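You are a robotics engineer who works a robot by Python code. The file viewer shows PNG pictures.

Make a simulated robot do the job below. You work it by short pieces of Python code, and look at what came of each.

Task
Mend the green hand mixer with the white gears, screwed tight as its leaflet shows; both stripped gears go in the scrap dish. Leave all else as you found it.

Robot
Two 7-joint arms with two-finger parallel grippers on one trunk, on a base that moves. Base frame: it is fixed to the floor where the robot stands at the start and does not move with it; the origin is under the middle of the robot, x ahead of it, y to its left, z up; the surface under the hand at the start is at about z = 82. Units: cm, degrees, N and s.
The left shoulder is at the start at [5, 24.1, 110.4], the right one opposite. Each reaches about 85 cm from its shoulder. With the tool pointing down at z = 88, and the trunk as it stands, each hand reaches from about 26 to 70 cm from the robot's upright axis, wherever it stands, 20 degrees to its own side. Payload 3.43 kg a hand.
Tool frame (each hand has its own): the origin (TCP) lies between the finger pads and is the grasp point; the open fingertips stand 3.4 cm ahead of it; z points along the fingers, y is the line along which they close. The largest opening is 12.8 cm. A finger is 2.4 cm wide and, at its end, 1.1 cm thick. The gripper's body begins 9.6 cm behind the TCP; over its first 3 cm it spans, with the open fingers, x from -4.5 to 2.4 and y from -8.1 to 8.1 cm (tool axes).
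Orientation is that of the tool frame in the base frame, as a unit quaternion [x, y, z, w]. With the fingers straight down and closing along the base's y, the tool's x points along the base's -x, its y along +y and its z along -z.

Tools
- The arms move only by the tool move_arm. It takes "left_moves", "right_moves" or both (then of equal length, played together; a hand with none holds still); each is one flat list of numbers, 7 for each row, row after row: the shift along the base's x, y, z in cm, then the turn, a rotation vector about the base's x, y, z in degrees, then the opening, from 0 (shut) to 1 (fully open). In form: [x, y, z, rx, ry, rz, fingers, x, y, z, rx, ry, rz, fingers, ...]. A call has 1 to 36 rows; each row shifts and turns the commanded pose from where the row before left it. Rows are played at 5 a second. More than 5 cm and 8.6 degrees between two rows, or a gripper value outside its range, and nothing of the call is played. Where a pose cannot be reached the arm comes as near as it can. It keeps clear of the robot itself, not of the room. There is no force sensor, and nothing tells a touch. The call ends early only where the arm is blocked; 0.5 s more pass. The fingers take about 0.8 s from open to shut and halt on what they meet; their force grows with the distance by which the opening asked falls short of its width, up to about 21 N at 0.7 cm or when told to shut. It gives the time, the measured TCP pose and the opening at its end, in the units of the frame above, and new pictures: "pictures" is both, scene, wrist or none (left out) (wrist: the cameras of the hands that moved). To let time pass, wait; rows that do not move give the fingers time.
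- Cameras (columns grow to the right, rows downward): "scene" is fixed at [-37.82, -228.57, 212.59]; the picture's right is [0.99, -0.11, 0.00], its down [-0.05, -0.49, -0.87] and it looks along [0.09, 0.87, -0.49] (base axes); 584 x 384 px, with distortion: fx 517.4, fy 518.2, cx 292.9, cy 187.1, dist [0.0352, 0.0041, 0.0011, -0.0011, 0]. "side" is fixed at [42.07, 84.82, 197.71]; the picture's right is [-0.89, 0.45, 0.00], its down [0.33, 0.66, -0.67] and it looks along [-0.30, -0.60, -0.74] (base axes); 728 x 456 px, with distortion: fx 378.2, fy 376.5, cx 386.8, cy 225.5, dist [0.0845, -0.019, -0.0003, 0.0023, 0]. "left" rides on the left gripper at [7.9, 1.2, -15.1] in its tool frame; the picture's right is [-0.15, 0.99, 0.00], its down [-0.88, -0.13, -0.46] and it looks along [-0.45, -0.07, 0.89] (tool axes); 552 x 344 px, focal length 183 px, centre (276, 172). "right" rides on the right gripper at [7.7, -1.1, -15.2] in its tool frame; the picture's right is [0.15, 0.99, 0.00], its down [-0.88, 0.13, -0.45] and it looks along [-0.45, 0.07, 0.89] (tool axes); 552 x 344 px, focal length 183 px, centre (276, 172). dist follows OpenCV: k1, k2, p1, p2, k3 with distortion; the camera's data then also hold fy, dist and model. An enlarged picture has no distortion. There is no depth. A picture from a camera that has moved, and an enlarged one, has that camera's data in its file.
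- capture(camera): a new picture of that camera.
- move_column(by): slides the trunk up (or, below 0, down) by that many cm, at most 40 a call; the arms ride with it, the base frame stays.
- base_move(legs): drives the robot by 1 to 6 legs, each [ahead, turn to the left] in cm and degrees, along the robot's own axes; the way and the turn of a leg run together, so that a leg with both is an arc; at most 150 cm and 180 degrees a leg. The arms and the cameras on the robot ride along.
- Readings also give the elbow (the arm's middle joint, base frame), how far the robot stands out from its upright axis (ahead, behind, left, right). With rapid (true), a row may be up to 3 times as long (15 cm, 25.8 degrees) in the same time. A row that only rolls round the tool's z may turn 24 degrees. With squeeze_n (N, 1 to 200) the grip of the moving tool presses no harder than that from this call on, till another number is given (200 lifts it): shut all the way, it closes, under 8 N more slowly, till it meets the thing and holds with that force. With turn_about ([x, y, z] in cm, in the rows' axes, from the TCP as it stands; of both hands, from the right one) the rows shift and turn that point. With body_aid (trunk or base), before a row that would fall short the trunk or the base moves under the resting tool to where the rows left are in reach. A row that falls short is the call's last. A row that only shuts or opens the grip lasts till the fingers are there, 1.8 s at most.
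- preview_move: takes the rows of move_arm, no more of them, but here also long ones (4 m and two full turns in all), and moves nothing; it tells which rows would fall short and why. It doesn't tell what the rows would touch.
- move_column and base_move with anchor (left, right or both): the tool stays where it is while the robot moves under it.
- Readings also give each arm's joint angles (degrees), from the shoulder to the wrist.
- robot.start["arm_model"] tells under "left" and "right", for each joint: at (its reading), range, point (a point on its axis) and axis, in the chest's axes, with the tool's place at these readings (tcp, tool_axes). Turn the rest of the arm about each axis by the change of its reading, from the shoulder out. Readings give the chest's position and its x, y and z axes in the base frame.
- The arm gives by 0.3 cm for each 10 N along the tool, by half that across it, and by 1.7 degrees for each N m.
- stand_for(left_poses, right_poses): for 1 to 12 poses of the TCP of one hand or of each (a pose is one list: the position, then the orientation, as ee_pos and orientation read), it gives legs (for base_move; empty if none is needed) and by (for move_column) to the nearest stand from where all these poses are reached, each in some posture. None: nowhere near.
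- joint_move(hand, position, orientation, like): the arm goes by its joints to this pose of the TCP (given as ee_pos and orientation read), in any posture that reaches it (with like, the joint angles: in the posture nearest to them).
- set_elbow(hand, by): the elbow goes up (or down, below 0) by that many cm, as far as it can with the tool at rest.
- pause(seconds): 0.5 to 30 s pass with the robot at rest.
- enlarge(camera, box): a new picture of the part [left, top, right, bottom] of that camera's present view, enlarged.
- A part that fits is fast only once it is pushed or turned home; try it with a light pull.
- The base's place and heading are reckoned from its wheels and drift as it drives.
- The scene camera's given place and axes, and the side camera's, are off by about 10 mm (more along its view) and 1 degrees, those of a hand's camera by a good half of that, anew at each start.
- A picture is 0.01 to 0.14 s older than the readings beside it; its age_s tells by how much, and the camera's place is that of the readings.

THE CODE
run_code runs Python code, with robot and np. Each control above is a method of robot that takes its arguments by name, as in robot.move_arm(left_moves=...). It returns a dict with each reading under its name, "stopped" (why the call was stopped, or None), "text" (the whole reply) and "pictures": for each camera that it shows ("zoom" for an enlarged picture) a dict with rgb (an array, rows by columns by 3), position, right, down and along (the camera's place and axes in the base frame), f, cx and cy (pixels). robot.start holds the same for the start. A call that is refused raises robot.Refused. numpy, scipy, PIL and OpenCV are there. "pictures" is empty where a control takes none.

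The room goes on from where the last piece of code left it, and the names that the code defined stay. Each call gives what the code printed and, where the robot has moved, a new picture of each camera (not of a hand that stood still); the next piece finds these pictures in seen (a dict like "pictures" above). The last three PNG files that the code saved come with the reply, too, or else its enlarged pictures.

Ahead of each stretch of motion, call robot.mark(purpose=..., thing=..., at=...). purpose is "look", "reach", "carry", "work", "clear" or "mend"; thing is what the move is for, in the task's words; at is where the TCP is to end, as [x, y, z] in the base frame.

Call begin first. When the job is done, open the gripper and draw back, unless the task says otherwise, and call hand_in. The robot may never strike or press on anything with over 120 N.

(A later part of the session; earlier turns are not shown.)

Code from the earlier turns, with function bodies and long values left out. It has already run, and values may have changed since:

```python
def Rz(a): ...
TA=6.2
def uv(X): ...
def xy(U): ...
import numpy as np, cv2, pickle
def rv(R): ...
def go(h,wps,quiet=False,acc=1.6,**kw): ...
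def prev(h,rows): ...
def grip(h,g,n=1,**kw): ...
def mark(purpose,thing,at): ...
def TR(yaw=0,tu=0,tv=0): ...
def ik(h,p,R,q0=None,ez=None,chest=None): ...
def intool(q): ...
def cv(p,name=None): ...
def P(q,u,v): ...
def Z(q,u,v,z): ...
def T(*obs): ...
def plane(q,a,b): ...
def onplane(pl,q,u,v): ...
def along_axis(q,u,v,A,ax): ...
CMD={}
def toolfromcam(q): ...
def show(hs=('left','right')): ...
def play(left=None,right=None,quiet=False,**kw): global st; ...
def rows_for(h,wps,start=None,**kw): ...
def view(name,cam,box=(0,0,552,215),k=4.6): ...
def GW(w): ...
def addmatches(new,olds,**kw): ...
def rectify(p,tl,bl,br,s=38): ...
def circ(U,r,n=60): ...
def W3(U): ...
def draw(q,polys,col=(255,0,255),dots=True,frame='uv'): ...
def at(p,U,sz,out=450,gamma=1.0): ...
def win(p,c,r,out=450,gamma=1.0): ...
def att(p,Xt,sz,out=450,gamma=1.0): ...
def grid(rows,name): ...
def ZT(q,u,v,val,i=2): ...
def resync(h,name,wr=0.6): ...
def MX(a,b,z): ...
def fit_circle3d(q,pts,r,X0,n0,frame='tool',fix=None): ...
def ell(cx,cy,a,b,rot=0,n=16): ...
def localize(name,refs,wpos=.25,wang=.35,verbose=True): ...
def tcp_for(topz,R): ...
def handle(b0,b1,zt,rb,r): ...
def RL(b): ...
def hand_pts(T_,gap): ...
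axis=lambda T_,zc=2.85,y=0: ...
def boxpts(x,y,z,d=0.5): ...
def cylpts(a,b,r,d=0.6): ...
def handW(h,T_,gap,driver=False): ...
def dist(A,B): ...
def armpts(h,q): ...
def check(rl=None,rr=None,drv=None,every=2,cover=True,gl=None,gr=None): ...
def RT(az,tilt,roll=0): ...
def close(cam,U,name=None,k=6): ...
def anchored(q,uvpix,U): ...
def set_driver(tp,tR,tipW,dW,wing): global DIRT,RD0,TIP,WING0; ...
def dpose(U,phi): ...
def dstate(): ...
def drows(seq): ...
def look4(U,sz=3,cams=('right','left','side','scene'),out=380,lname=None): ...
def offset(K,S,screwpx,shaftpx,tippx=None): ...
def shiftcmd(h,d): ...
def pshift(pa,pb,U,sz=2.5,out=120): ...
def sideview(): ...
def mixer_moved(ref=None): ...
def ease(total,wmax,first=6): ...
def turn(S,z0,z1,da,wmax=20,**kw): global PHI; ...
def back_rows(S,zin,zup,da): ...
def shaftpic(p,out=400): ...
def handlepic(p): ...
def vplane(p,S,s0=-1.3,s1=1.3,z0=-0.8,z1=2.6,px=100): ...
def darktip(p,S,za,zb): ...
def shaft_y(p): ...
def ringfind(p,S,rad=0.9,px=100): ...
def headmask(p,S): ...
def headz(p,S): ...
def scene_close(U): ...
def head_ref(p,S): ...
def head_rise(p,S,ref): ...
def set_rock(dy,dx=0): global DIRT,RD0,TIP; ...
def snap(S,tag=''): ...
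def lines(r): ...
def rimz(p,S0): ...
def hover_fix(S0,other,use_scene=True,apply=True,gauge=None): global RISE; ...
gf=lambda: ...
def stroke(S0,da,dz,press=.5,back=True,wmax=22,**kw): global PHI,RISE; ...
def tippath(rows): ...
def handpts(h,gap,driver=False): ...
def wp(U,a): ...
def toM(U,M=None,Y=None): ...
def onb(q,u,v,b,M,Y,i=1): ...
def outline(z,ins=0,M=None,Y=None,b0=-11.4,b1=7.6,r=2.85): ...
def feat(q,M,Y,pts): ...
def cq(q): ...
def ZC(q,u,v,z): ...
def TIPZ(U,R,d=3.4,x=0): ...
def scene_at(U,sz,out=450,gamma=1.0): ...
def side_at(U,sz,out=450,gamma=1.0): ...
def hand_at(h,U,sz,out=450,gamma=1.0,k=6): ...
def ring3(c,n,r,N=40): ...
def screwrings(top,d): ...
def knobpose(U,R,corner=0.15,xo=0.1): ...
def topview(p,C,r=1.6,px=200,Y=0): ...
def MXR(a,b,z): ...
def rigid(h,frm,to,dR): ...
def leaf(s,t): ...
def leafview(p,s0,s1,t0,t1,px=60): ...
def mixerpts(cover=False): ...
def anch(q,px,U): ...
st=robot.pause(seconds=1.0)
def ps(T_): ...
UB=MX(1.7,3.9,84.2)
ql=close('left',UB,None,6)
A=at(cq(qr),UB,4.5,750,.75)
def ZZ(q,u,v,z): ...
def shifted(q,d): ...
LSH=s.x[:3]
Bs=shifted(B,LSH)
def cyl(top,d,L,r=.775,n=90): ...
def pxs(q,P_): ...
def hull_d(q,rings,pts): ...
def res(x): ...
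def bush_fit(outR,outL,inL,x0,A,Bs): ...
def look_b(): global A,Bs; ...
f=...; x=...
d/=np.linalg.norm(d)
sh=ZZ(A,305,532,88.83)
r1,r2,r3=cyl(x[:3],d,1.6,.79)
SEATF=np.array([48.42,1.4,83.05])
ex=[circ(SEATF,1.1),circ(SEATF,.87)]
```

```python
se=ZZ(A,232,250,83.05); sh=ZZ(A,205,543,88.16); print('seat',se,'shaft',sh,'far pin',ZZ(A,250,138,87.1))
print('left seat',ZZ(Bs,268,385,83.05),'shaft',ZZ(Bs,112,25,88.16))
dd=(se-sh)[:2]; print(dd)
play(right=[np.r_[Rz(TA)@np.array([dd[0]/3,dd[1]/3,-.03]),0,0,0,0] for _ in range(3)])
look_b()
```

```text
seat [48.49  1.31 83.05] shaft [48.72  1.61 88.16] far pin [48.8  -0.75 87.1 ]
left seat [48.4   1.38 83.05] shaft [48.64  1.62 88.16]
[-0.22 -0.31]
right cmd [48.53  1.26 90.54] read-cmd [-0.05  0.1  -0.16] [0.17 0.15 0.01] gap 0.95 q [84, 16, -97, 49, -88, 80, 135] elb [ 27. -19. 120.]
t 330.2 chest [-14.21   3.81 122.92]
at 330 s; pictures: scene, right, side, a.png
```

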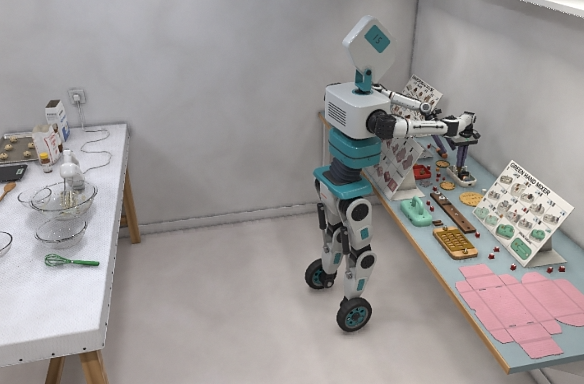

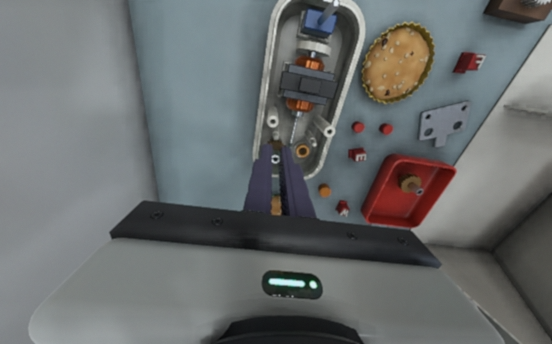

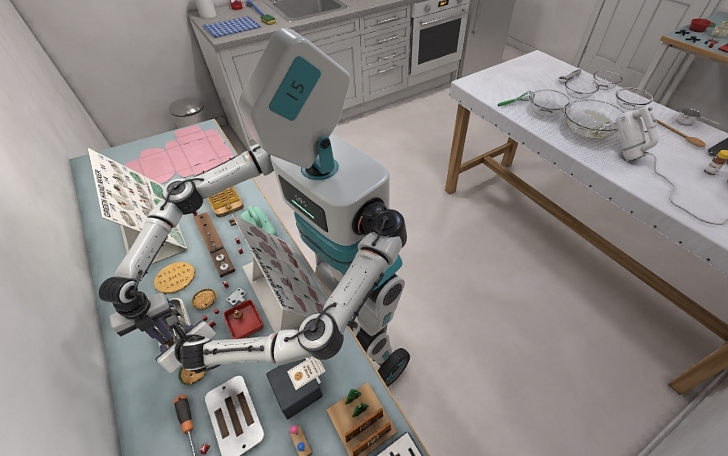

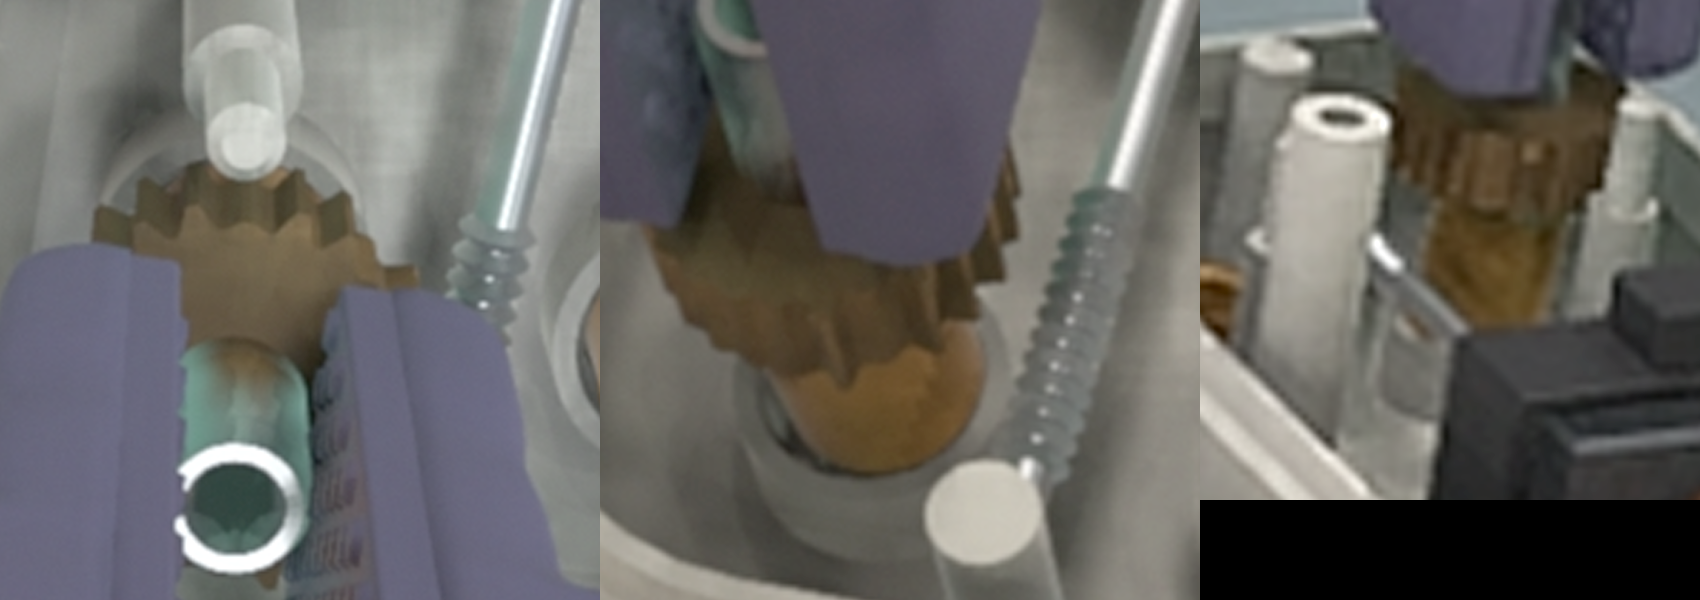

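```python
se=ZZ(A,232,245,83.05); sh=ZZ(A,243,508,88.07); print('seat',se,'shaft',sh,'far pin',ZZ(A,246,143,87.1))
print('left seat',ZZ(Bs,268,385,83.05),'shaft',ZZ(Bs,155,5,88.0))
play(right=[np.r_[Rz(TA)@np.array([-.05,0,-.1]),0,0,0,0] for _ in range(3)])
look_b()
```

```text
seat [48.51  1.28 83.05] shaft [48.48  1.32 88.07] far pin [48.79 -0.76 87.1 ]
left seat [48.4   1.38 83.05] shaft [48.45  1.32 88.  ]
right cmd [48.38  1.26 90.24] read-cmd [ 0.07  0.06 -0.04] [0.17 0.15 0.01] gap 0.95 q [84, 16, -97, 49, -88, 79, 135] elb [ 27. -19. 119.]
t 331.1 chest [-14.2    3.81 122.92]
at 331 s; pictures: scene, right, side, a.png
```

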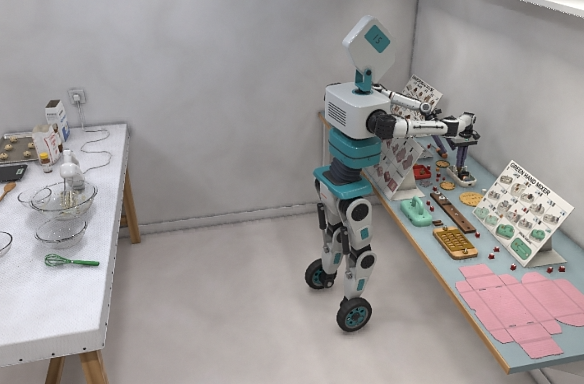

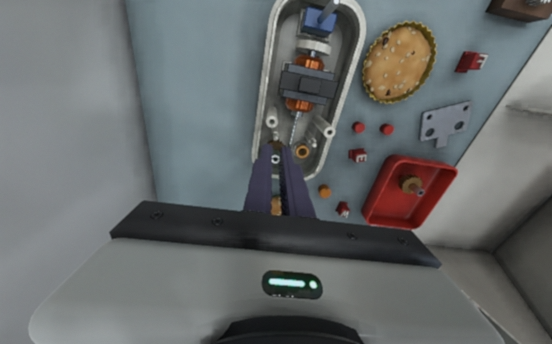

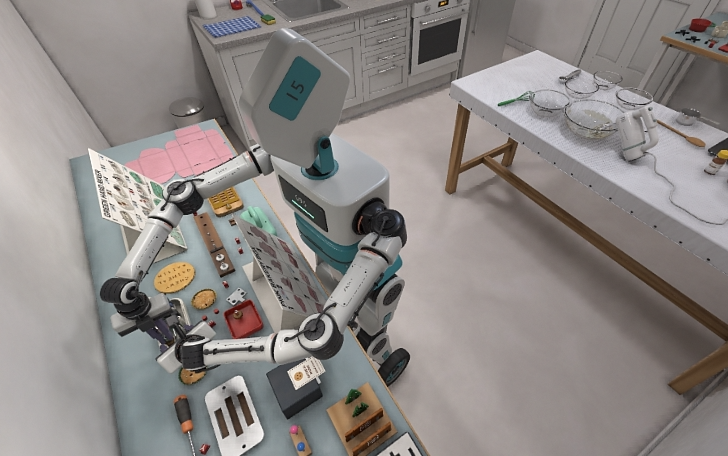

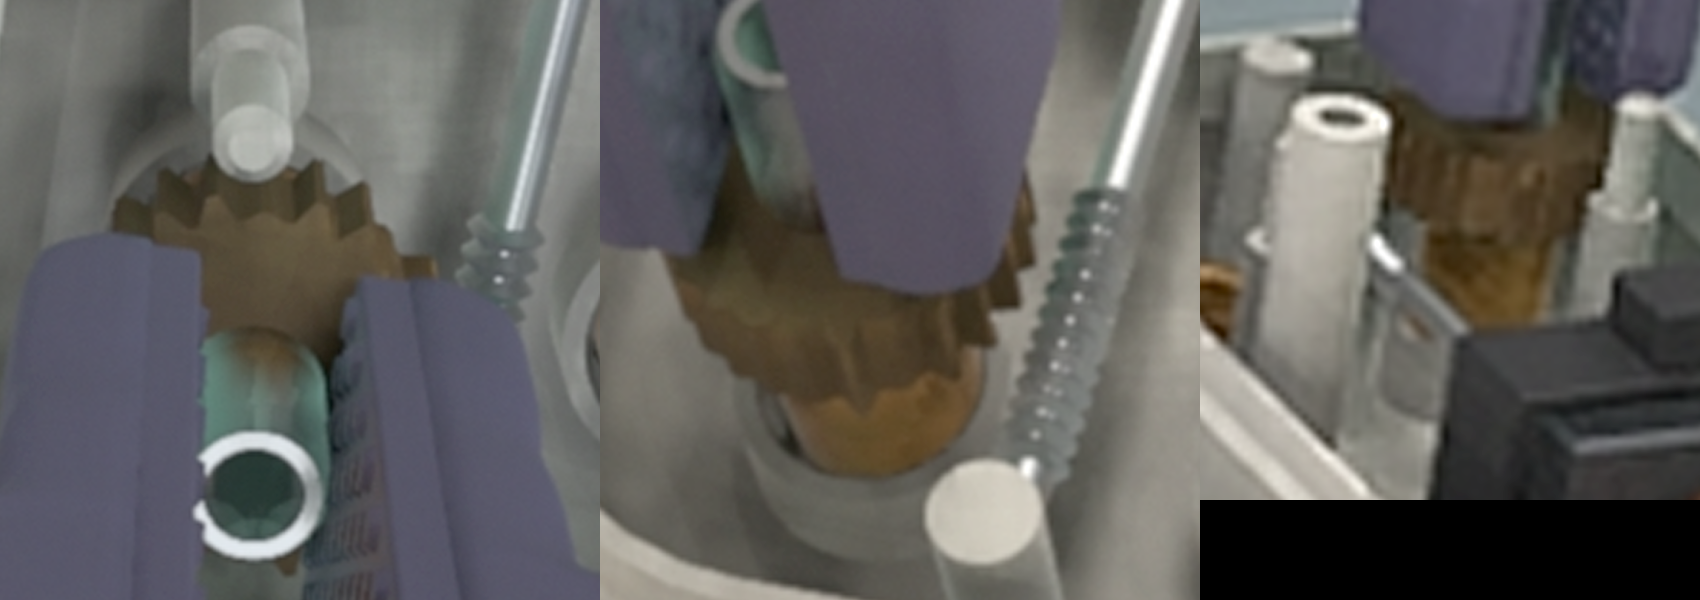

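```python
sc=scene_close(UB); S1=at(sc,UB,5,700,.8)
S0_=at(sc,MX(.2,3.5,84.5),9,700,.8)
# anchor on the far pin's top
grid([[S1,S0_]],'/workdir/a.png')
print(uv(sc['position']))
```

```text
[ -91.42 -220.53  211.97]
at 331 s; pictures: a.png
```

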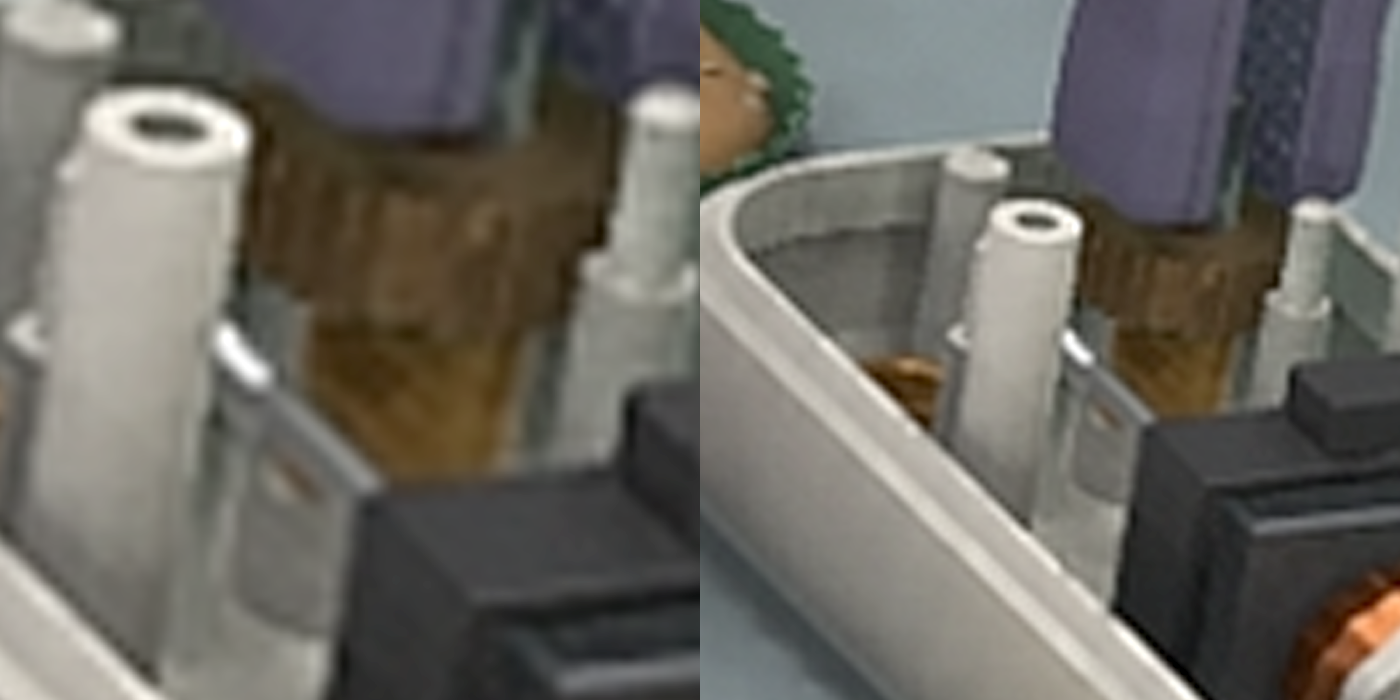

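```python
US=np.array([48.4,1.38,83.05])
ql3=close('left',US,None,6)
B3=at(shifted(cq(ql3),LSH),US,2.8,750,.6); B3o=at(shifted(cq(ql),LSH),US,2.8,750,.6)
def stretch(q):
    r=dict(q); im=q['rgb'].astype(float); lo,hi=np.percentile(im,1),np.percentile(im,90); r['rgb']=np.clip((im-lo)/(hi-lo)*255,0,255).astype(np.uint8); return r
grid([[stretch(B3),stretch(B3o)]],'/workdir/a.png')
```

```text
at 331 s; pictures: a.png
```

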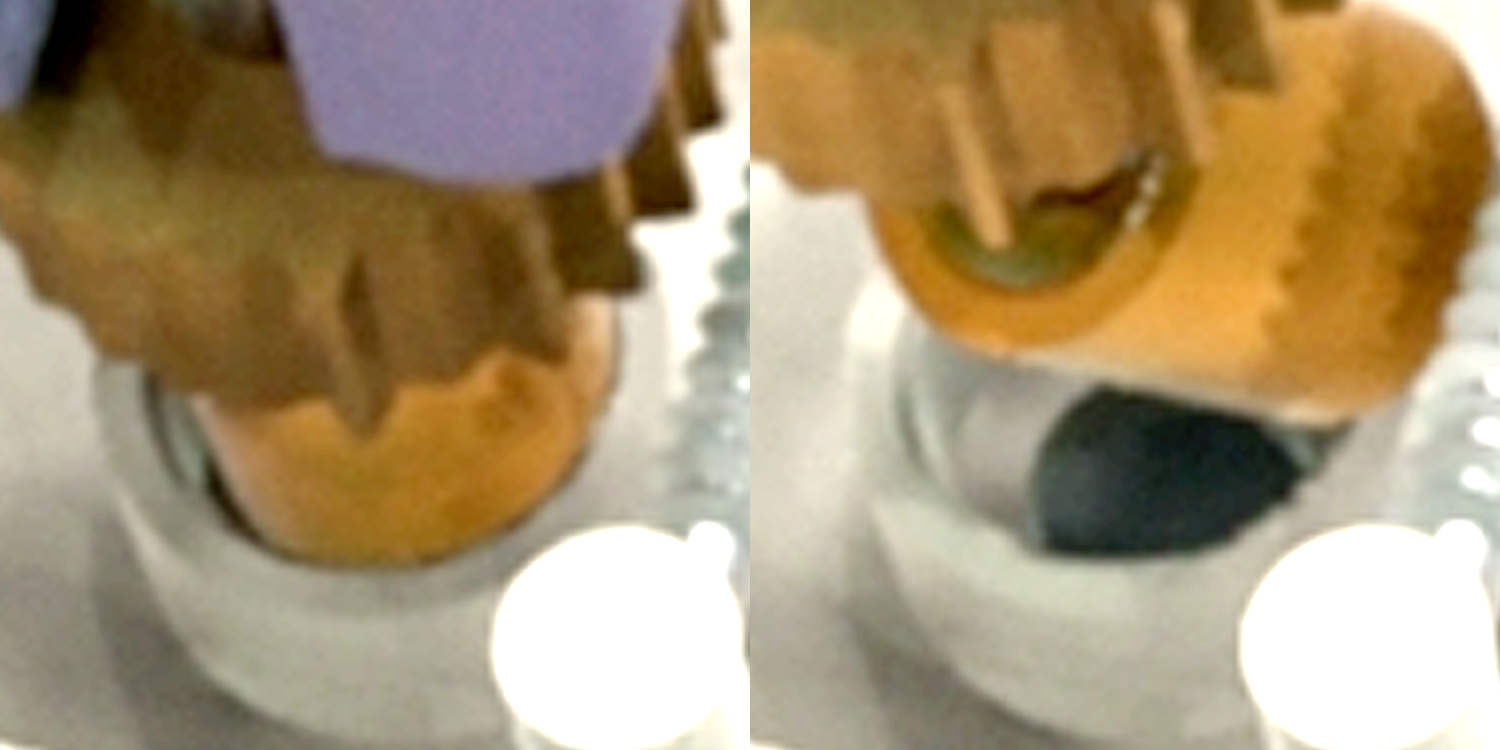

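```python
cs=ZZ(B3,378,375,83.05); cb=ZZ(B3,405,400,83.05); print(cs,cb,cb-cs)
d=-(cb-cs)[:2]; d/=np.linalg.norm(d); print(d)
play(right=[np.r_[Rz(TA)@np.r_[d*.065,.01],0,0,0,0] for _ in range(4)])
def look_c():
    global B3
    B3=at(shifted(cq(close('left',US,None,6)),LSH),US,2.8,750,.6); grid([[stretch(B3),scene_at(UB,5,600,.8)]],'/workdir/a.png')
look_c()
```

```text
[48.39  1.38 83.05] [48.26  1.46 83.05] [-0.13  0.08  0.  ]
[ 0.83 -0.55]
right cmd [48.59  1.12 90.28] read-cmd [ 0.03 -0.03  0.01] [0.18 0.32 0.01] gap 0.95 q [84, 15, -97, 48, -88, 80, 135] elb [ 26. -18. 119.]
t 332.3 chest [-14.21   3.82 122.92]
at 332 s; pictures: scene, side, a.png
```

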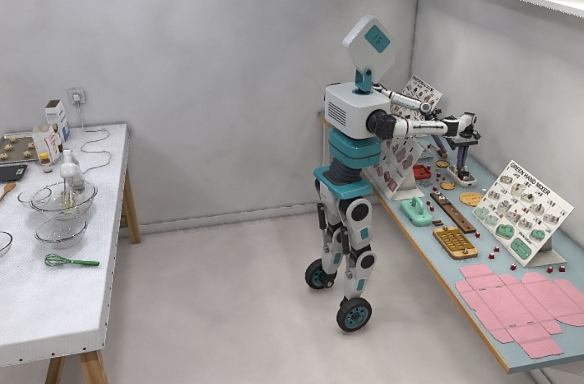

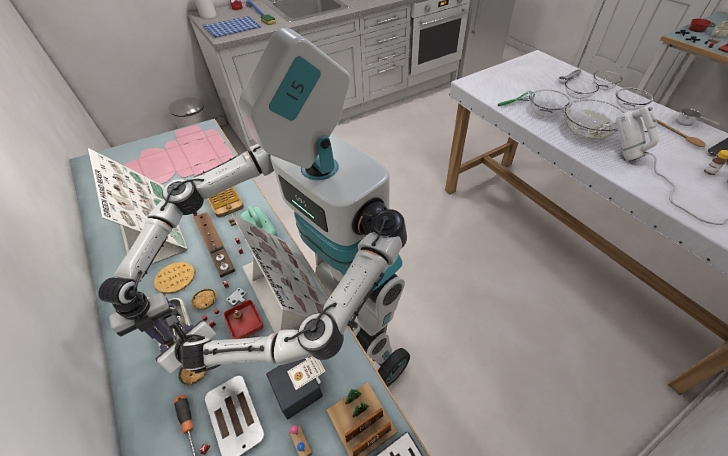

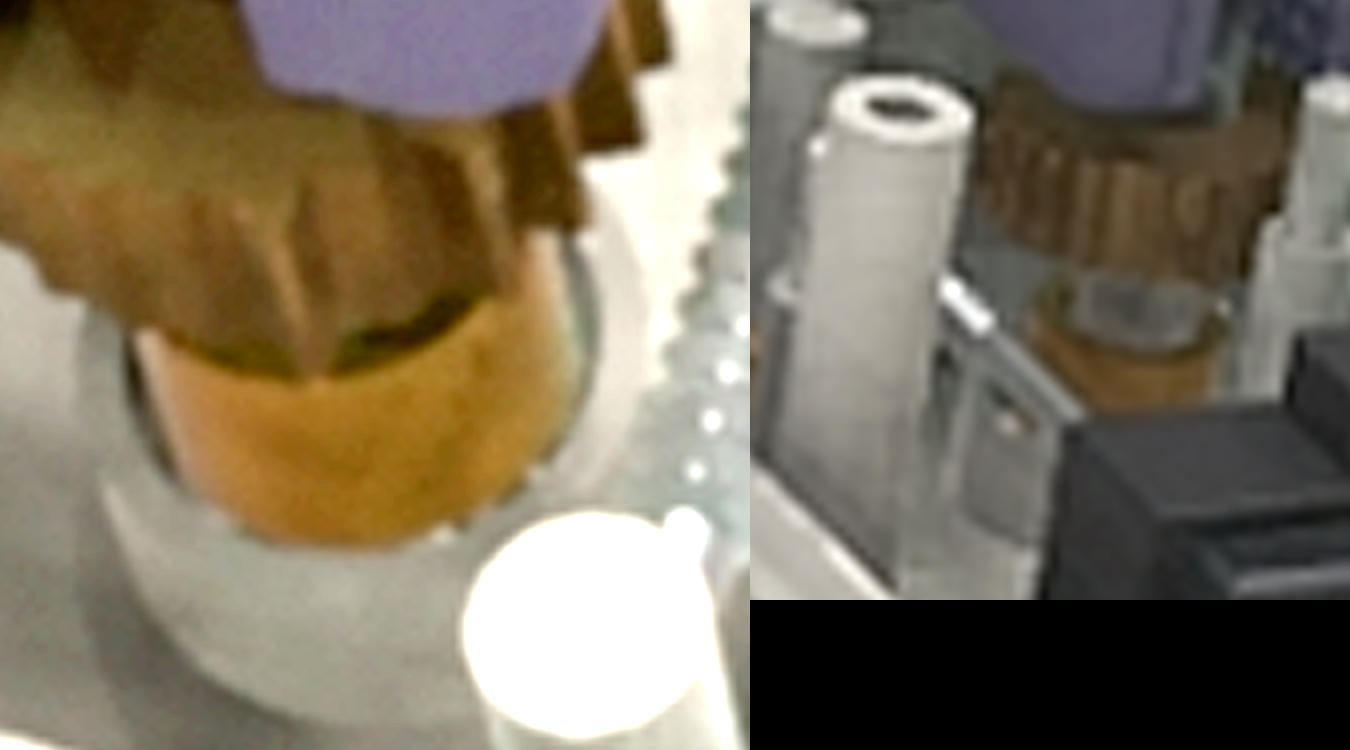

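```python
play(right=[np.r_[Rz(TA)@np.array(x),0,0,0,0] for x in ([-.09,.06,.0],[-.07,.05,.05],[0,0,.25],[0,0,.35],[0,0,.35])])
B3=at(shifted(cq(close('left',US,None,6)),LSH),US+[0,0,.6],4,650,.7); grid([[B3,scene_at(UB,5,600,.8)]],'/workdir/a.png')
```

```text
right cmd [48.43  1.23 91.28] read-cmd [-0.03  0.   -0.04] [0.17 0.15 0.01] gap 0.95 q [85, 16, -97, 50, -88, 80, 136] elb [ 27. -19. 120.]
t 333.6 chest [-14.21   3.81 122.92]
at 334 s; pictures: scene, right, side, a.png
```

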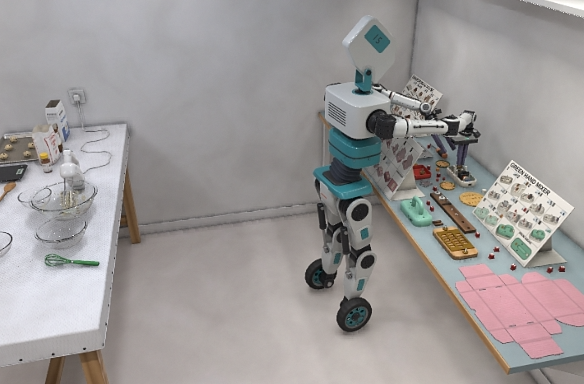

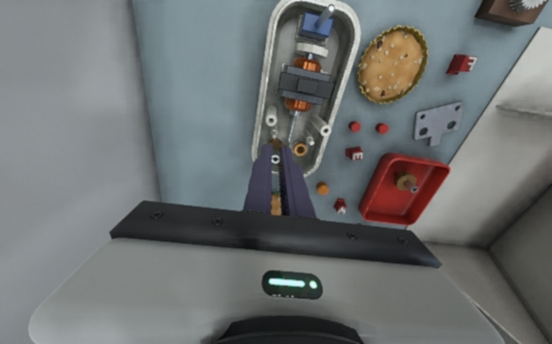

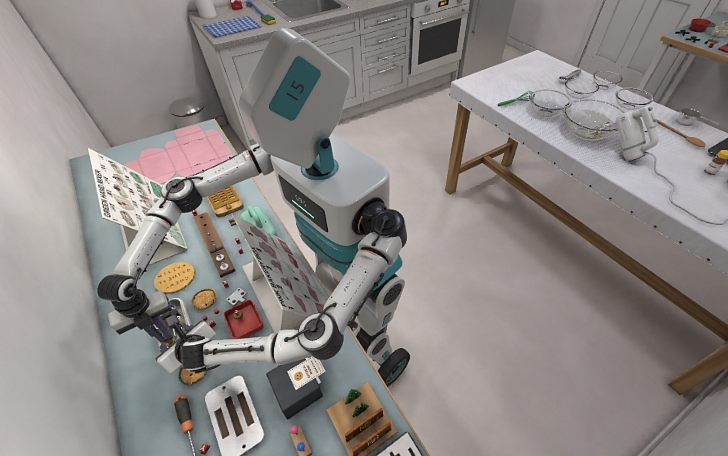

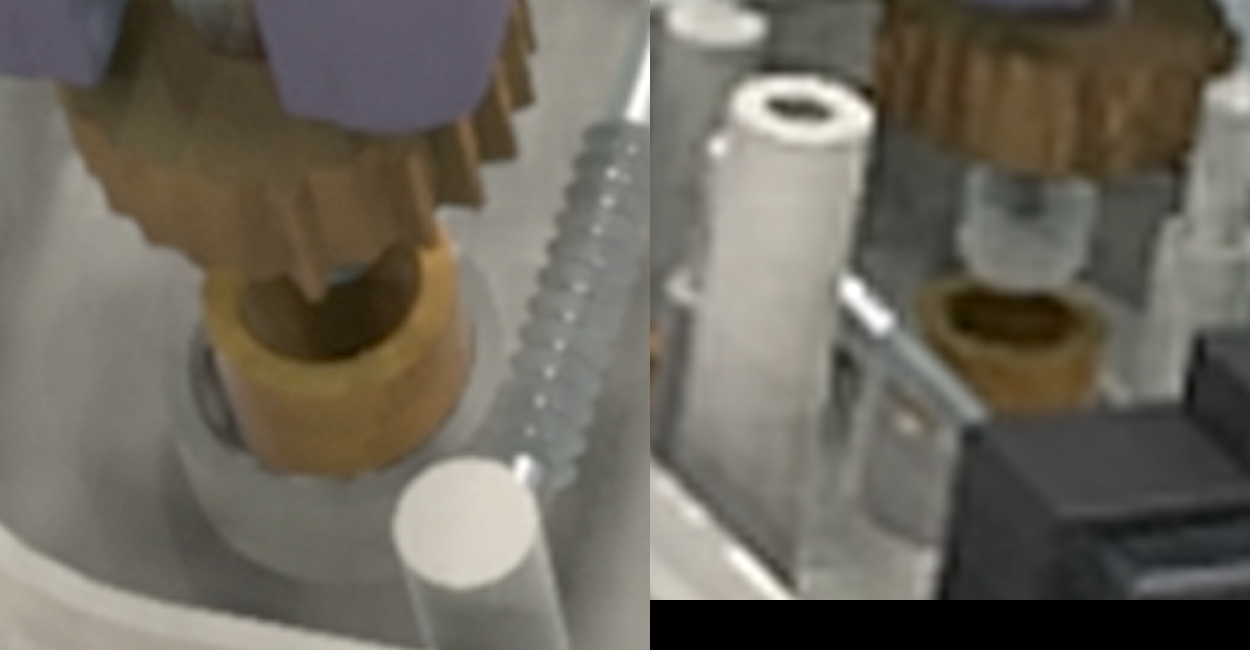

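```python
p0=uv(CMD['right'][0])
wps=[dict(p=xy(p0+[0,0,4.0]),v=2.0,b=1.0),dict(p=xy([42,0.4,95.4]),R=TR(-262),b=2),dict(p=xy([35,1.2,95.0]),R=TR(-246),b=2.5),dict(p=xy([28,7.3,94.0]),R=TR(-226),b=2.5),dict(p=xy([27.4,7.8,88.95]),v=2.0)]
rr=rows_for('right',wps); print(len(rr)); check(None,rr,every=1,cover=False,gr=.9); prev('right',rr)
for yaw in (-180,-210,-232,-269.4):
    for v_ in (-18.3,-23.3):
        q,e,el,d=ik('right',xy([26.3,v_,89]),TR(yaw),None); print(yaw,v_,np.round(q),np.round(e,2))
```

```text
12
0 L [44.  9. 96.] R [48.  1. 92.] L-R 4.8 leaflets 9.2 8.0 mixer 7.3 2.2 q7 124 137
1 L [44.  9. 96.] R [48.  1. 94.] L-R 4.8 leaflets 9.2 8.7 mixer 7.3 3.2 q7 124 137
2 L [44.  9. 96.] R [47.  1. 95.] L-R 3.8 leaflets 9.2 9.5 mixer 7.3 4.0 q7 124 139
3 L [44.  9. 96.] R [43.  1. 95.] L-R 3.2 leaflets 9.2 10.4 mixer 7.3 3.8 q7 124 143
4 L [44.  9. 96.] R [39.  1. 95.] L-R 2.5 leaflets 9.2 10.9 mixer 7.3 4.4 q7 124 143
5 L [44.  9. 96.] R [36.  1. 95.] L-R 4.0 leaflets 9.2 11.3 mixer 7.3 6.6 q7 124 142
6 L [44.  9. 96.] R [33.  3. 95.] L-R 4.6 leaflets 9.2 9.7 mixer 7.3 9.0 q7 124 141
7 L [44.  9. 96.] R [30.  5. 94.] L-R 2.4 leaflets 9.2 7.2 mixer 7.3 10.9 q7 124 139
8 L [44.  9. 96.] R [28.  7. 94.] L-R 2.9 leaflets 9.2 5.5 mixer 7.3 12.5 q7 124 138
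9 L [44.  9. 96.] R [28.  7. 92.] L-R 2.9 leaflets 9.2 5.5 mixer 7.3 12.8 q7 124 138
10 L [44.  9. 96.] R [28.  8. 90.] L-R 3.0 leaflets 9.2 6.2 mixer 7.3 12.7 q7 124 138
11 L [44.  9. 96.] R [27.  8. 89.] L-R 3.0 leaflets 9.2 5.9 mixer 7.3 12.8 q7 124 138
every row is in reach
-180 -18.3 [  85.   71. -106.  124. -103.   74.   68.] 0.0
-180 -23.3 [  83.   80. -104.  123. -103.   73.   58.] 0.0
-210 -18.3 [  84.   71. -105.  124. -103.   74.   98.] 0.0
-210 -23.3 [  83.   80. -103.  123. -103.   74.   88.] 0.0
-232 -18.3 [  83.   71. -104.  124. -104.   75.  120.] 0.0
-232 -23.3 [  82.   80. -103.  123. -103.   74.  110.] 0.0
-269.4 -18.3 [  82.   71. -102.  124. -104.   75.  157.] 0.0
-269.4 -23.3 [  81.   80. -102.  123. -103.   74.  147.] 0.0
at 334 s; pictures: scene, side
```

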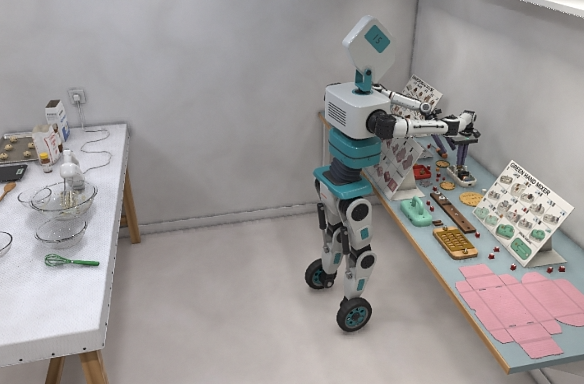

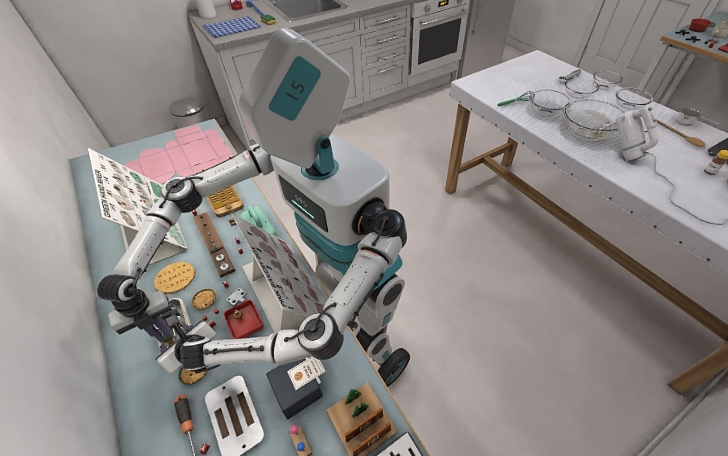

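```python
mark('carry','second stripped gear to the scrap dish',xy([27.4,7.8,88.95]))
play(right=rr)
a=hand_at('right',np.array([27.4,6.8,83.]),14,600); b=hand_at('left',MX(0,3.5,84),9,700,.8)
grid([[a,b]],'/workdir/a.png')
```

```text
right cmd [27.4   7.8  88.95] read-cmd [-0.09 -0.01 -0.19] [ 0.2   0.41 -0.08] gap 0.95 q [86, 21, -103, 99, -96, 76, 138] elb [ 27. -21. 120.]
t 336.4 chest [-14.2    3.74 122.61]
at 336 s; pictures: scene, right, side, a.png
```

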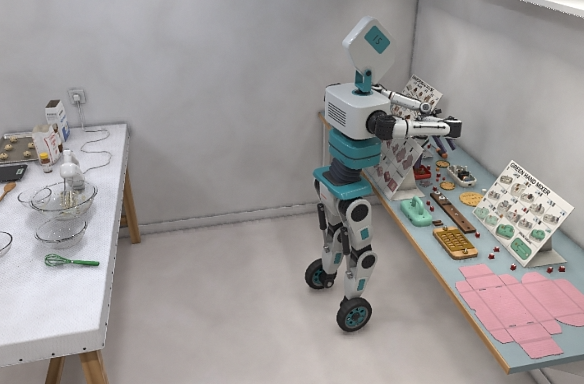

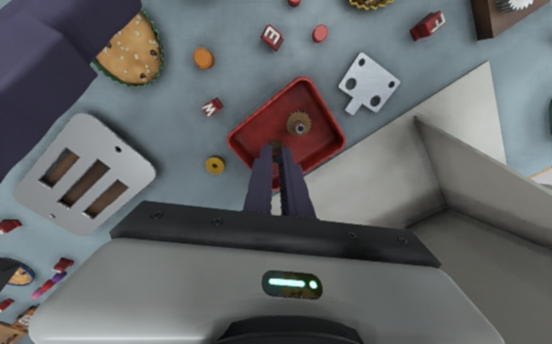

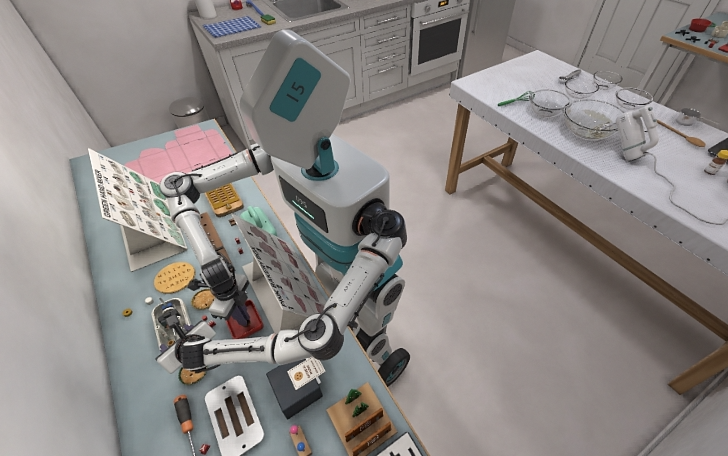

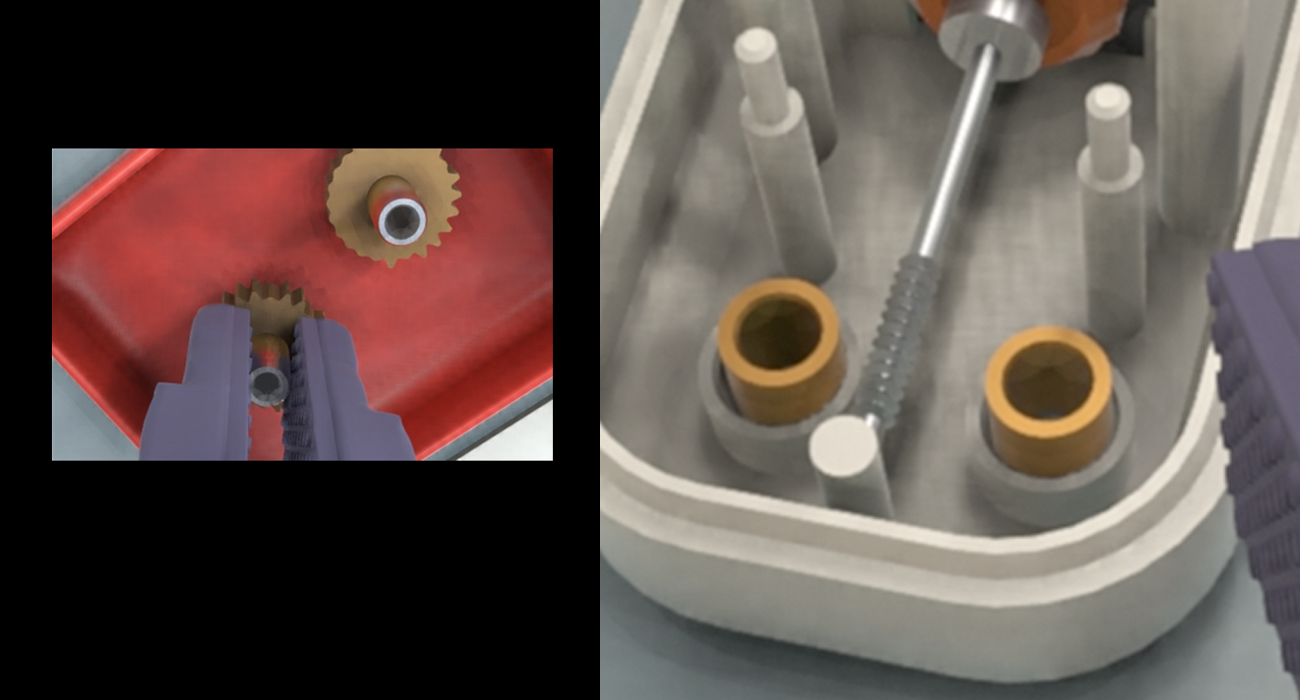

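```python
mark('clear','second stripped gear',xy([27.4,7.8,93.]))
grip('right',GW(1.9),quiet=True)
G1=np.array([26.3,-18.3,86.5])
wps=[dict(p=xy([27.4,7.8,92.8]),v=2.5,b=1.2),dict(p=xy([28.2,0,93.4]),R=TR(-235),b=3),dict(p=xy([27.0,-16.5,93.2]),R=TR(-260),b=2),dict(p=xy([G1[0],G1[1],91.2]),v=1.6)]
rr=rows_for('right',wps); check(None,rr,every=2,cover=False)
mark('reach','first white gear',xy([G1[0],G1[1],89]))
play(right=rr)
qr=close('right',G1,None,6); A=draw(at(cq(qr),G1,5,600),[circ(G1,.46)])
C_=side_at(np.array([27.7,5.8,83.]),14,450); S_=scene_at(G1+[0,-2,-1],9,600,.9)
grid([[A,S_,C_]],'/workdir/a.png')
```

```text
0 L [44.  9. 96.] R [27.  8. 90.] L-R 3.0 leaflets 9.2 6.1 mixer 7.3 12.6 q7 124 139
2 L [44.  9. 96.] R [28.  5. 93.] L-R 4.6 leaflets 9.2 4.8 mixer 7.3 12.5 q7 124 140
4 L [44.  9. 96.] R [28. -2. 93.] L-R 10.1 leaflets 9.2 4.8 mixer 7.3 12.3 q7 124 145
6 L [44.  9. 96.] R [ 27. -10.  93.] L-R 15.6 leaflets 9.2 4.2 mixer 7.3 12.9 q7 124 149
8 L [44.  9. 96.] R [ 27. -16.  93.] L-R 21.1 leaflets 9.2 3.9 mixer 7.3 13.8 q7 124 149
10 L [44.  9. 96.] R [ 26. -18.  91.] L-R 22.4 leaflets 9.2 4.3 mixer 7.3 14.3 q7 124 147
right cmd [ 26.3 -18.3  91.2] read-cmd [ 0.07 -0.02 -0.12] [-0.01  0.16  0.22] gap 1.92 q [88, 72, -105, 125, -100, 77, 147] elb [ 13. -45. 122.]
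t 340.0 chest [-14.17   3.61 122.93]
at 340 s; pictures: scene, right, side, a.png
```

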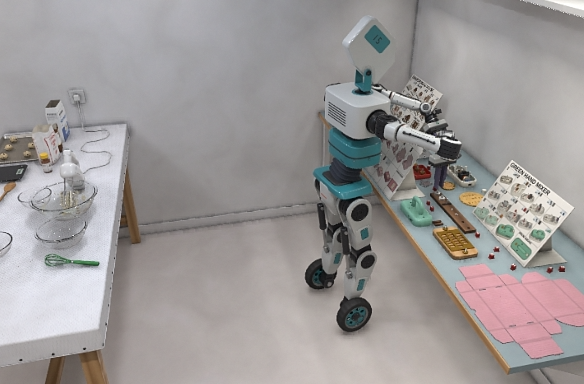

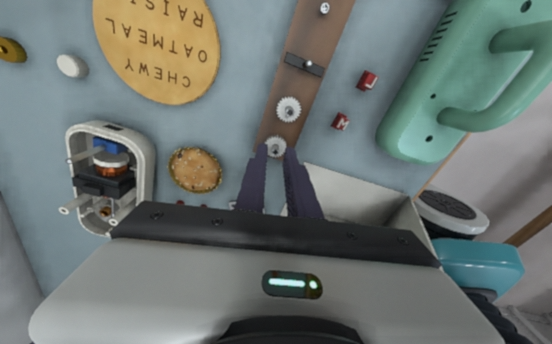

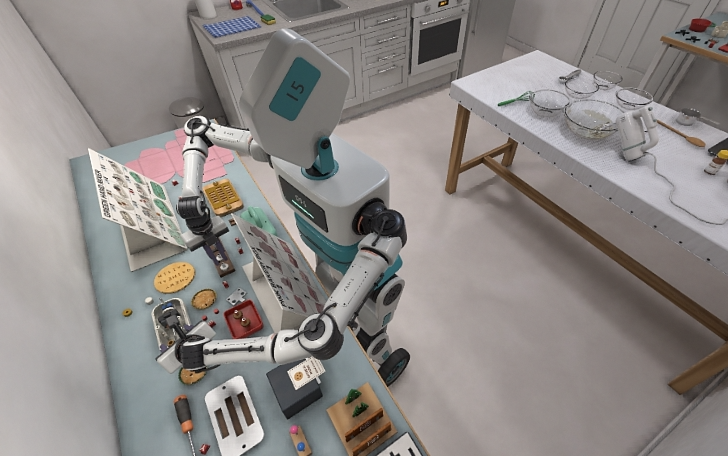

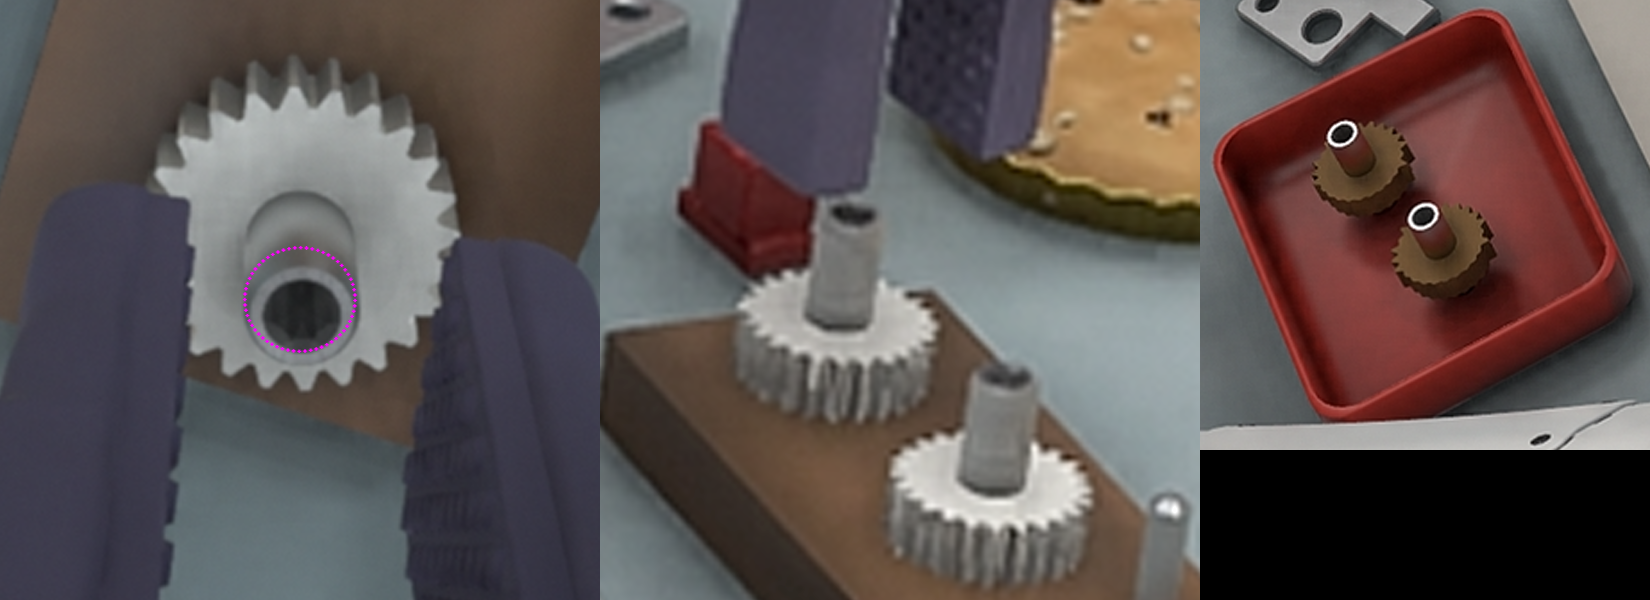

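```python
A=at(cq(qr),G1,5,600)
for z in (84.3,84.45,84.6): print(z,ZZ(A,302,238,z),np.linalg.norm(ZZ(A,152,190,z)-ZZ(A,459,232,z)),np.linalg.norm(ZZ(A,296,88,z)-ZZ(A,305,391,z)))
for z in (86.0,86.15,86.3,86.5): print(z,ZZ(A,303,315,z))
G2_=np.array([26.3,-23.3,86.15]); q2=close('right',G2_,None,6); A_2=at(cq(q2),G2_,5,600)
grid([[A,A_2]],'/workdir/a.png')
```

```text
84.3 [ 26.18 -18.08  84.3 ] 2.813738905897448 2.912581536716988
84.45 [ 26.2  -18.13  84.45] 2.7953514221570632 2.8935481269231116
84.6 [ 26.22 -18.18  84.6 ] 2.7769639384166713 2.874514717129228
86.0 [ 26.17 -18.    86.  ]
86.15 [ 26.19 -18.05  86.15]
86.3 [ 26.21 -18.11  86.3 ]
86.5 [ 26.23 -18.18  86.5 ]
at 340 s; pictures: a.png
```

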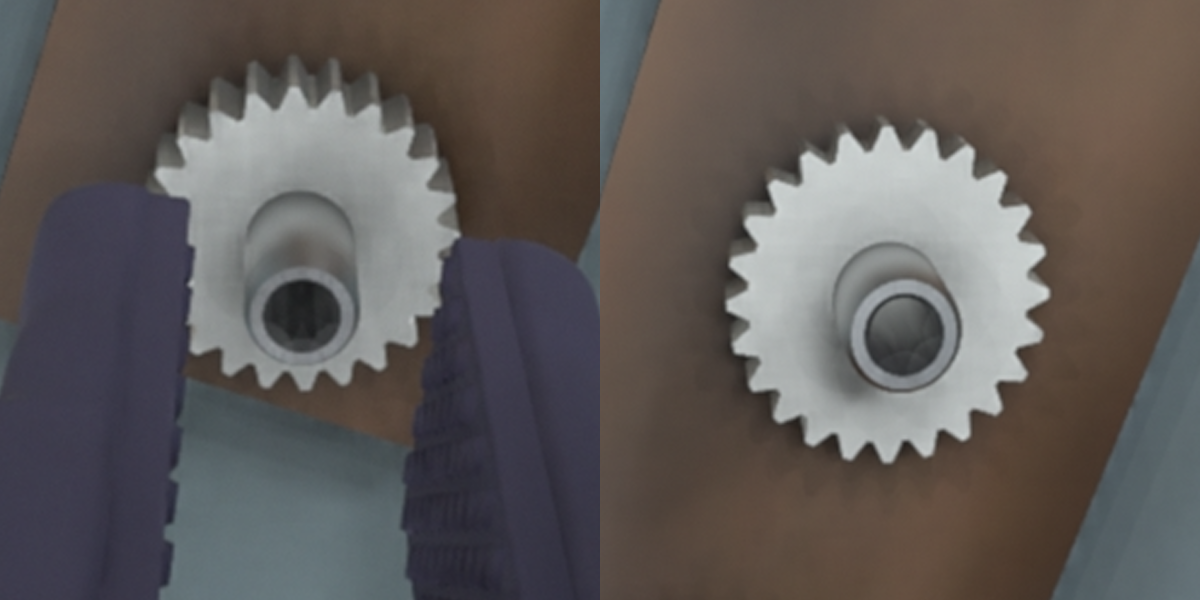

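```python
print(ZZ(A_2,288,293,84.35),ZZ(A_2,305,335,86.25)); NG2=ZZ(A_2,305,335,86.25)
NG1=np.array([26.2,-18.1,86.25])
go('right',[dict(p=xy([NG1[0],NG1[1],88.62]),v=1.2)])
qr=close('right',NG1,None,6); A=at(cq(qr),NG1,4,500); 
grid([[draw(A,[circ(NG1,.42)]),scene_at(NG1+[0,0,-1],6,500,.9)]],'/workdir/a.png')
```

```text
[ 26.19 -23.11  84.35] [ 26.17 -23.06  86.25]
right cmd [ 26.2  -18.1   88.62] read-cmd [ 0.26 -0.13 -0.1 ] [-0.01  0.16  0.22] gap 1.92 q [84, 70, -106, 124, -104, 74, 148] elb [ 14. -44. 121.]
t 341.0 chest [-14.17   3.6  122.93]
at 341 s; pictures: scene, right, side, a.png
```

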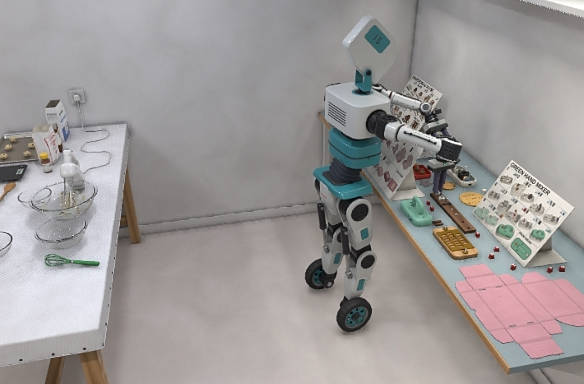

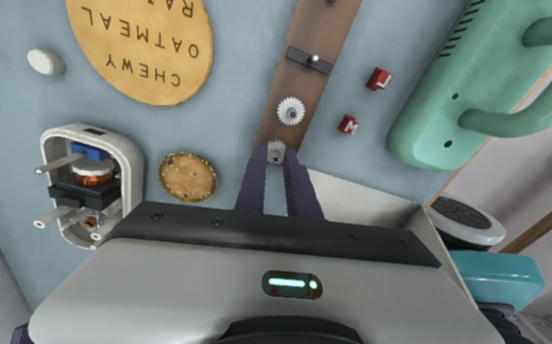

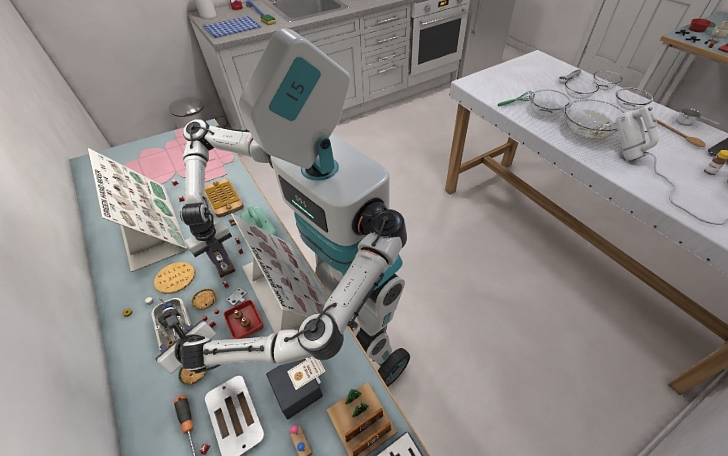

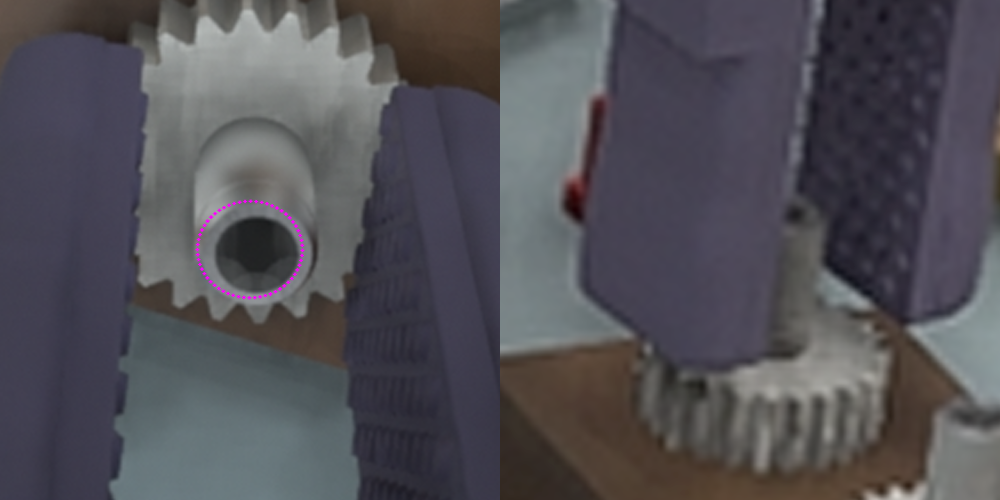

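```python
grip('right',0,squeeze_n=14,quiet=True); print(st['right_finger_gap'])
mark('carry','first white gear into the far bushing',xy([48.5,1.3,89.1]))
p0=uv(CMD['right'][0])
go('right',[dict(p=xy(p0+[0,0,2.0]),v=0.7)])
qr=close('right',NG1+[0,0,1],None,6)
A=att(qr,[0,0,3.4],5,550); grid([[A,scene_at(NG1+[0,0,-.5],7,550,.9)]],'/workdir/a.png')
```

```text
0.91
right cmd [ 26.2  -18.1   90.62] read-cmd [ 0.06 -0.16 -0.14] [-0.01  0.16  0.22] gap 0.9 q [86, 71, -104, 125, -101, 76, 147] elb [ 13. -44. 122.]
t 343.2 chest [-14.17   3.6  122.93]
at 343 s; pictures: scene, right, side, a.png
```

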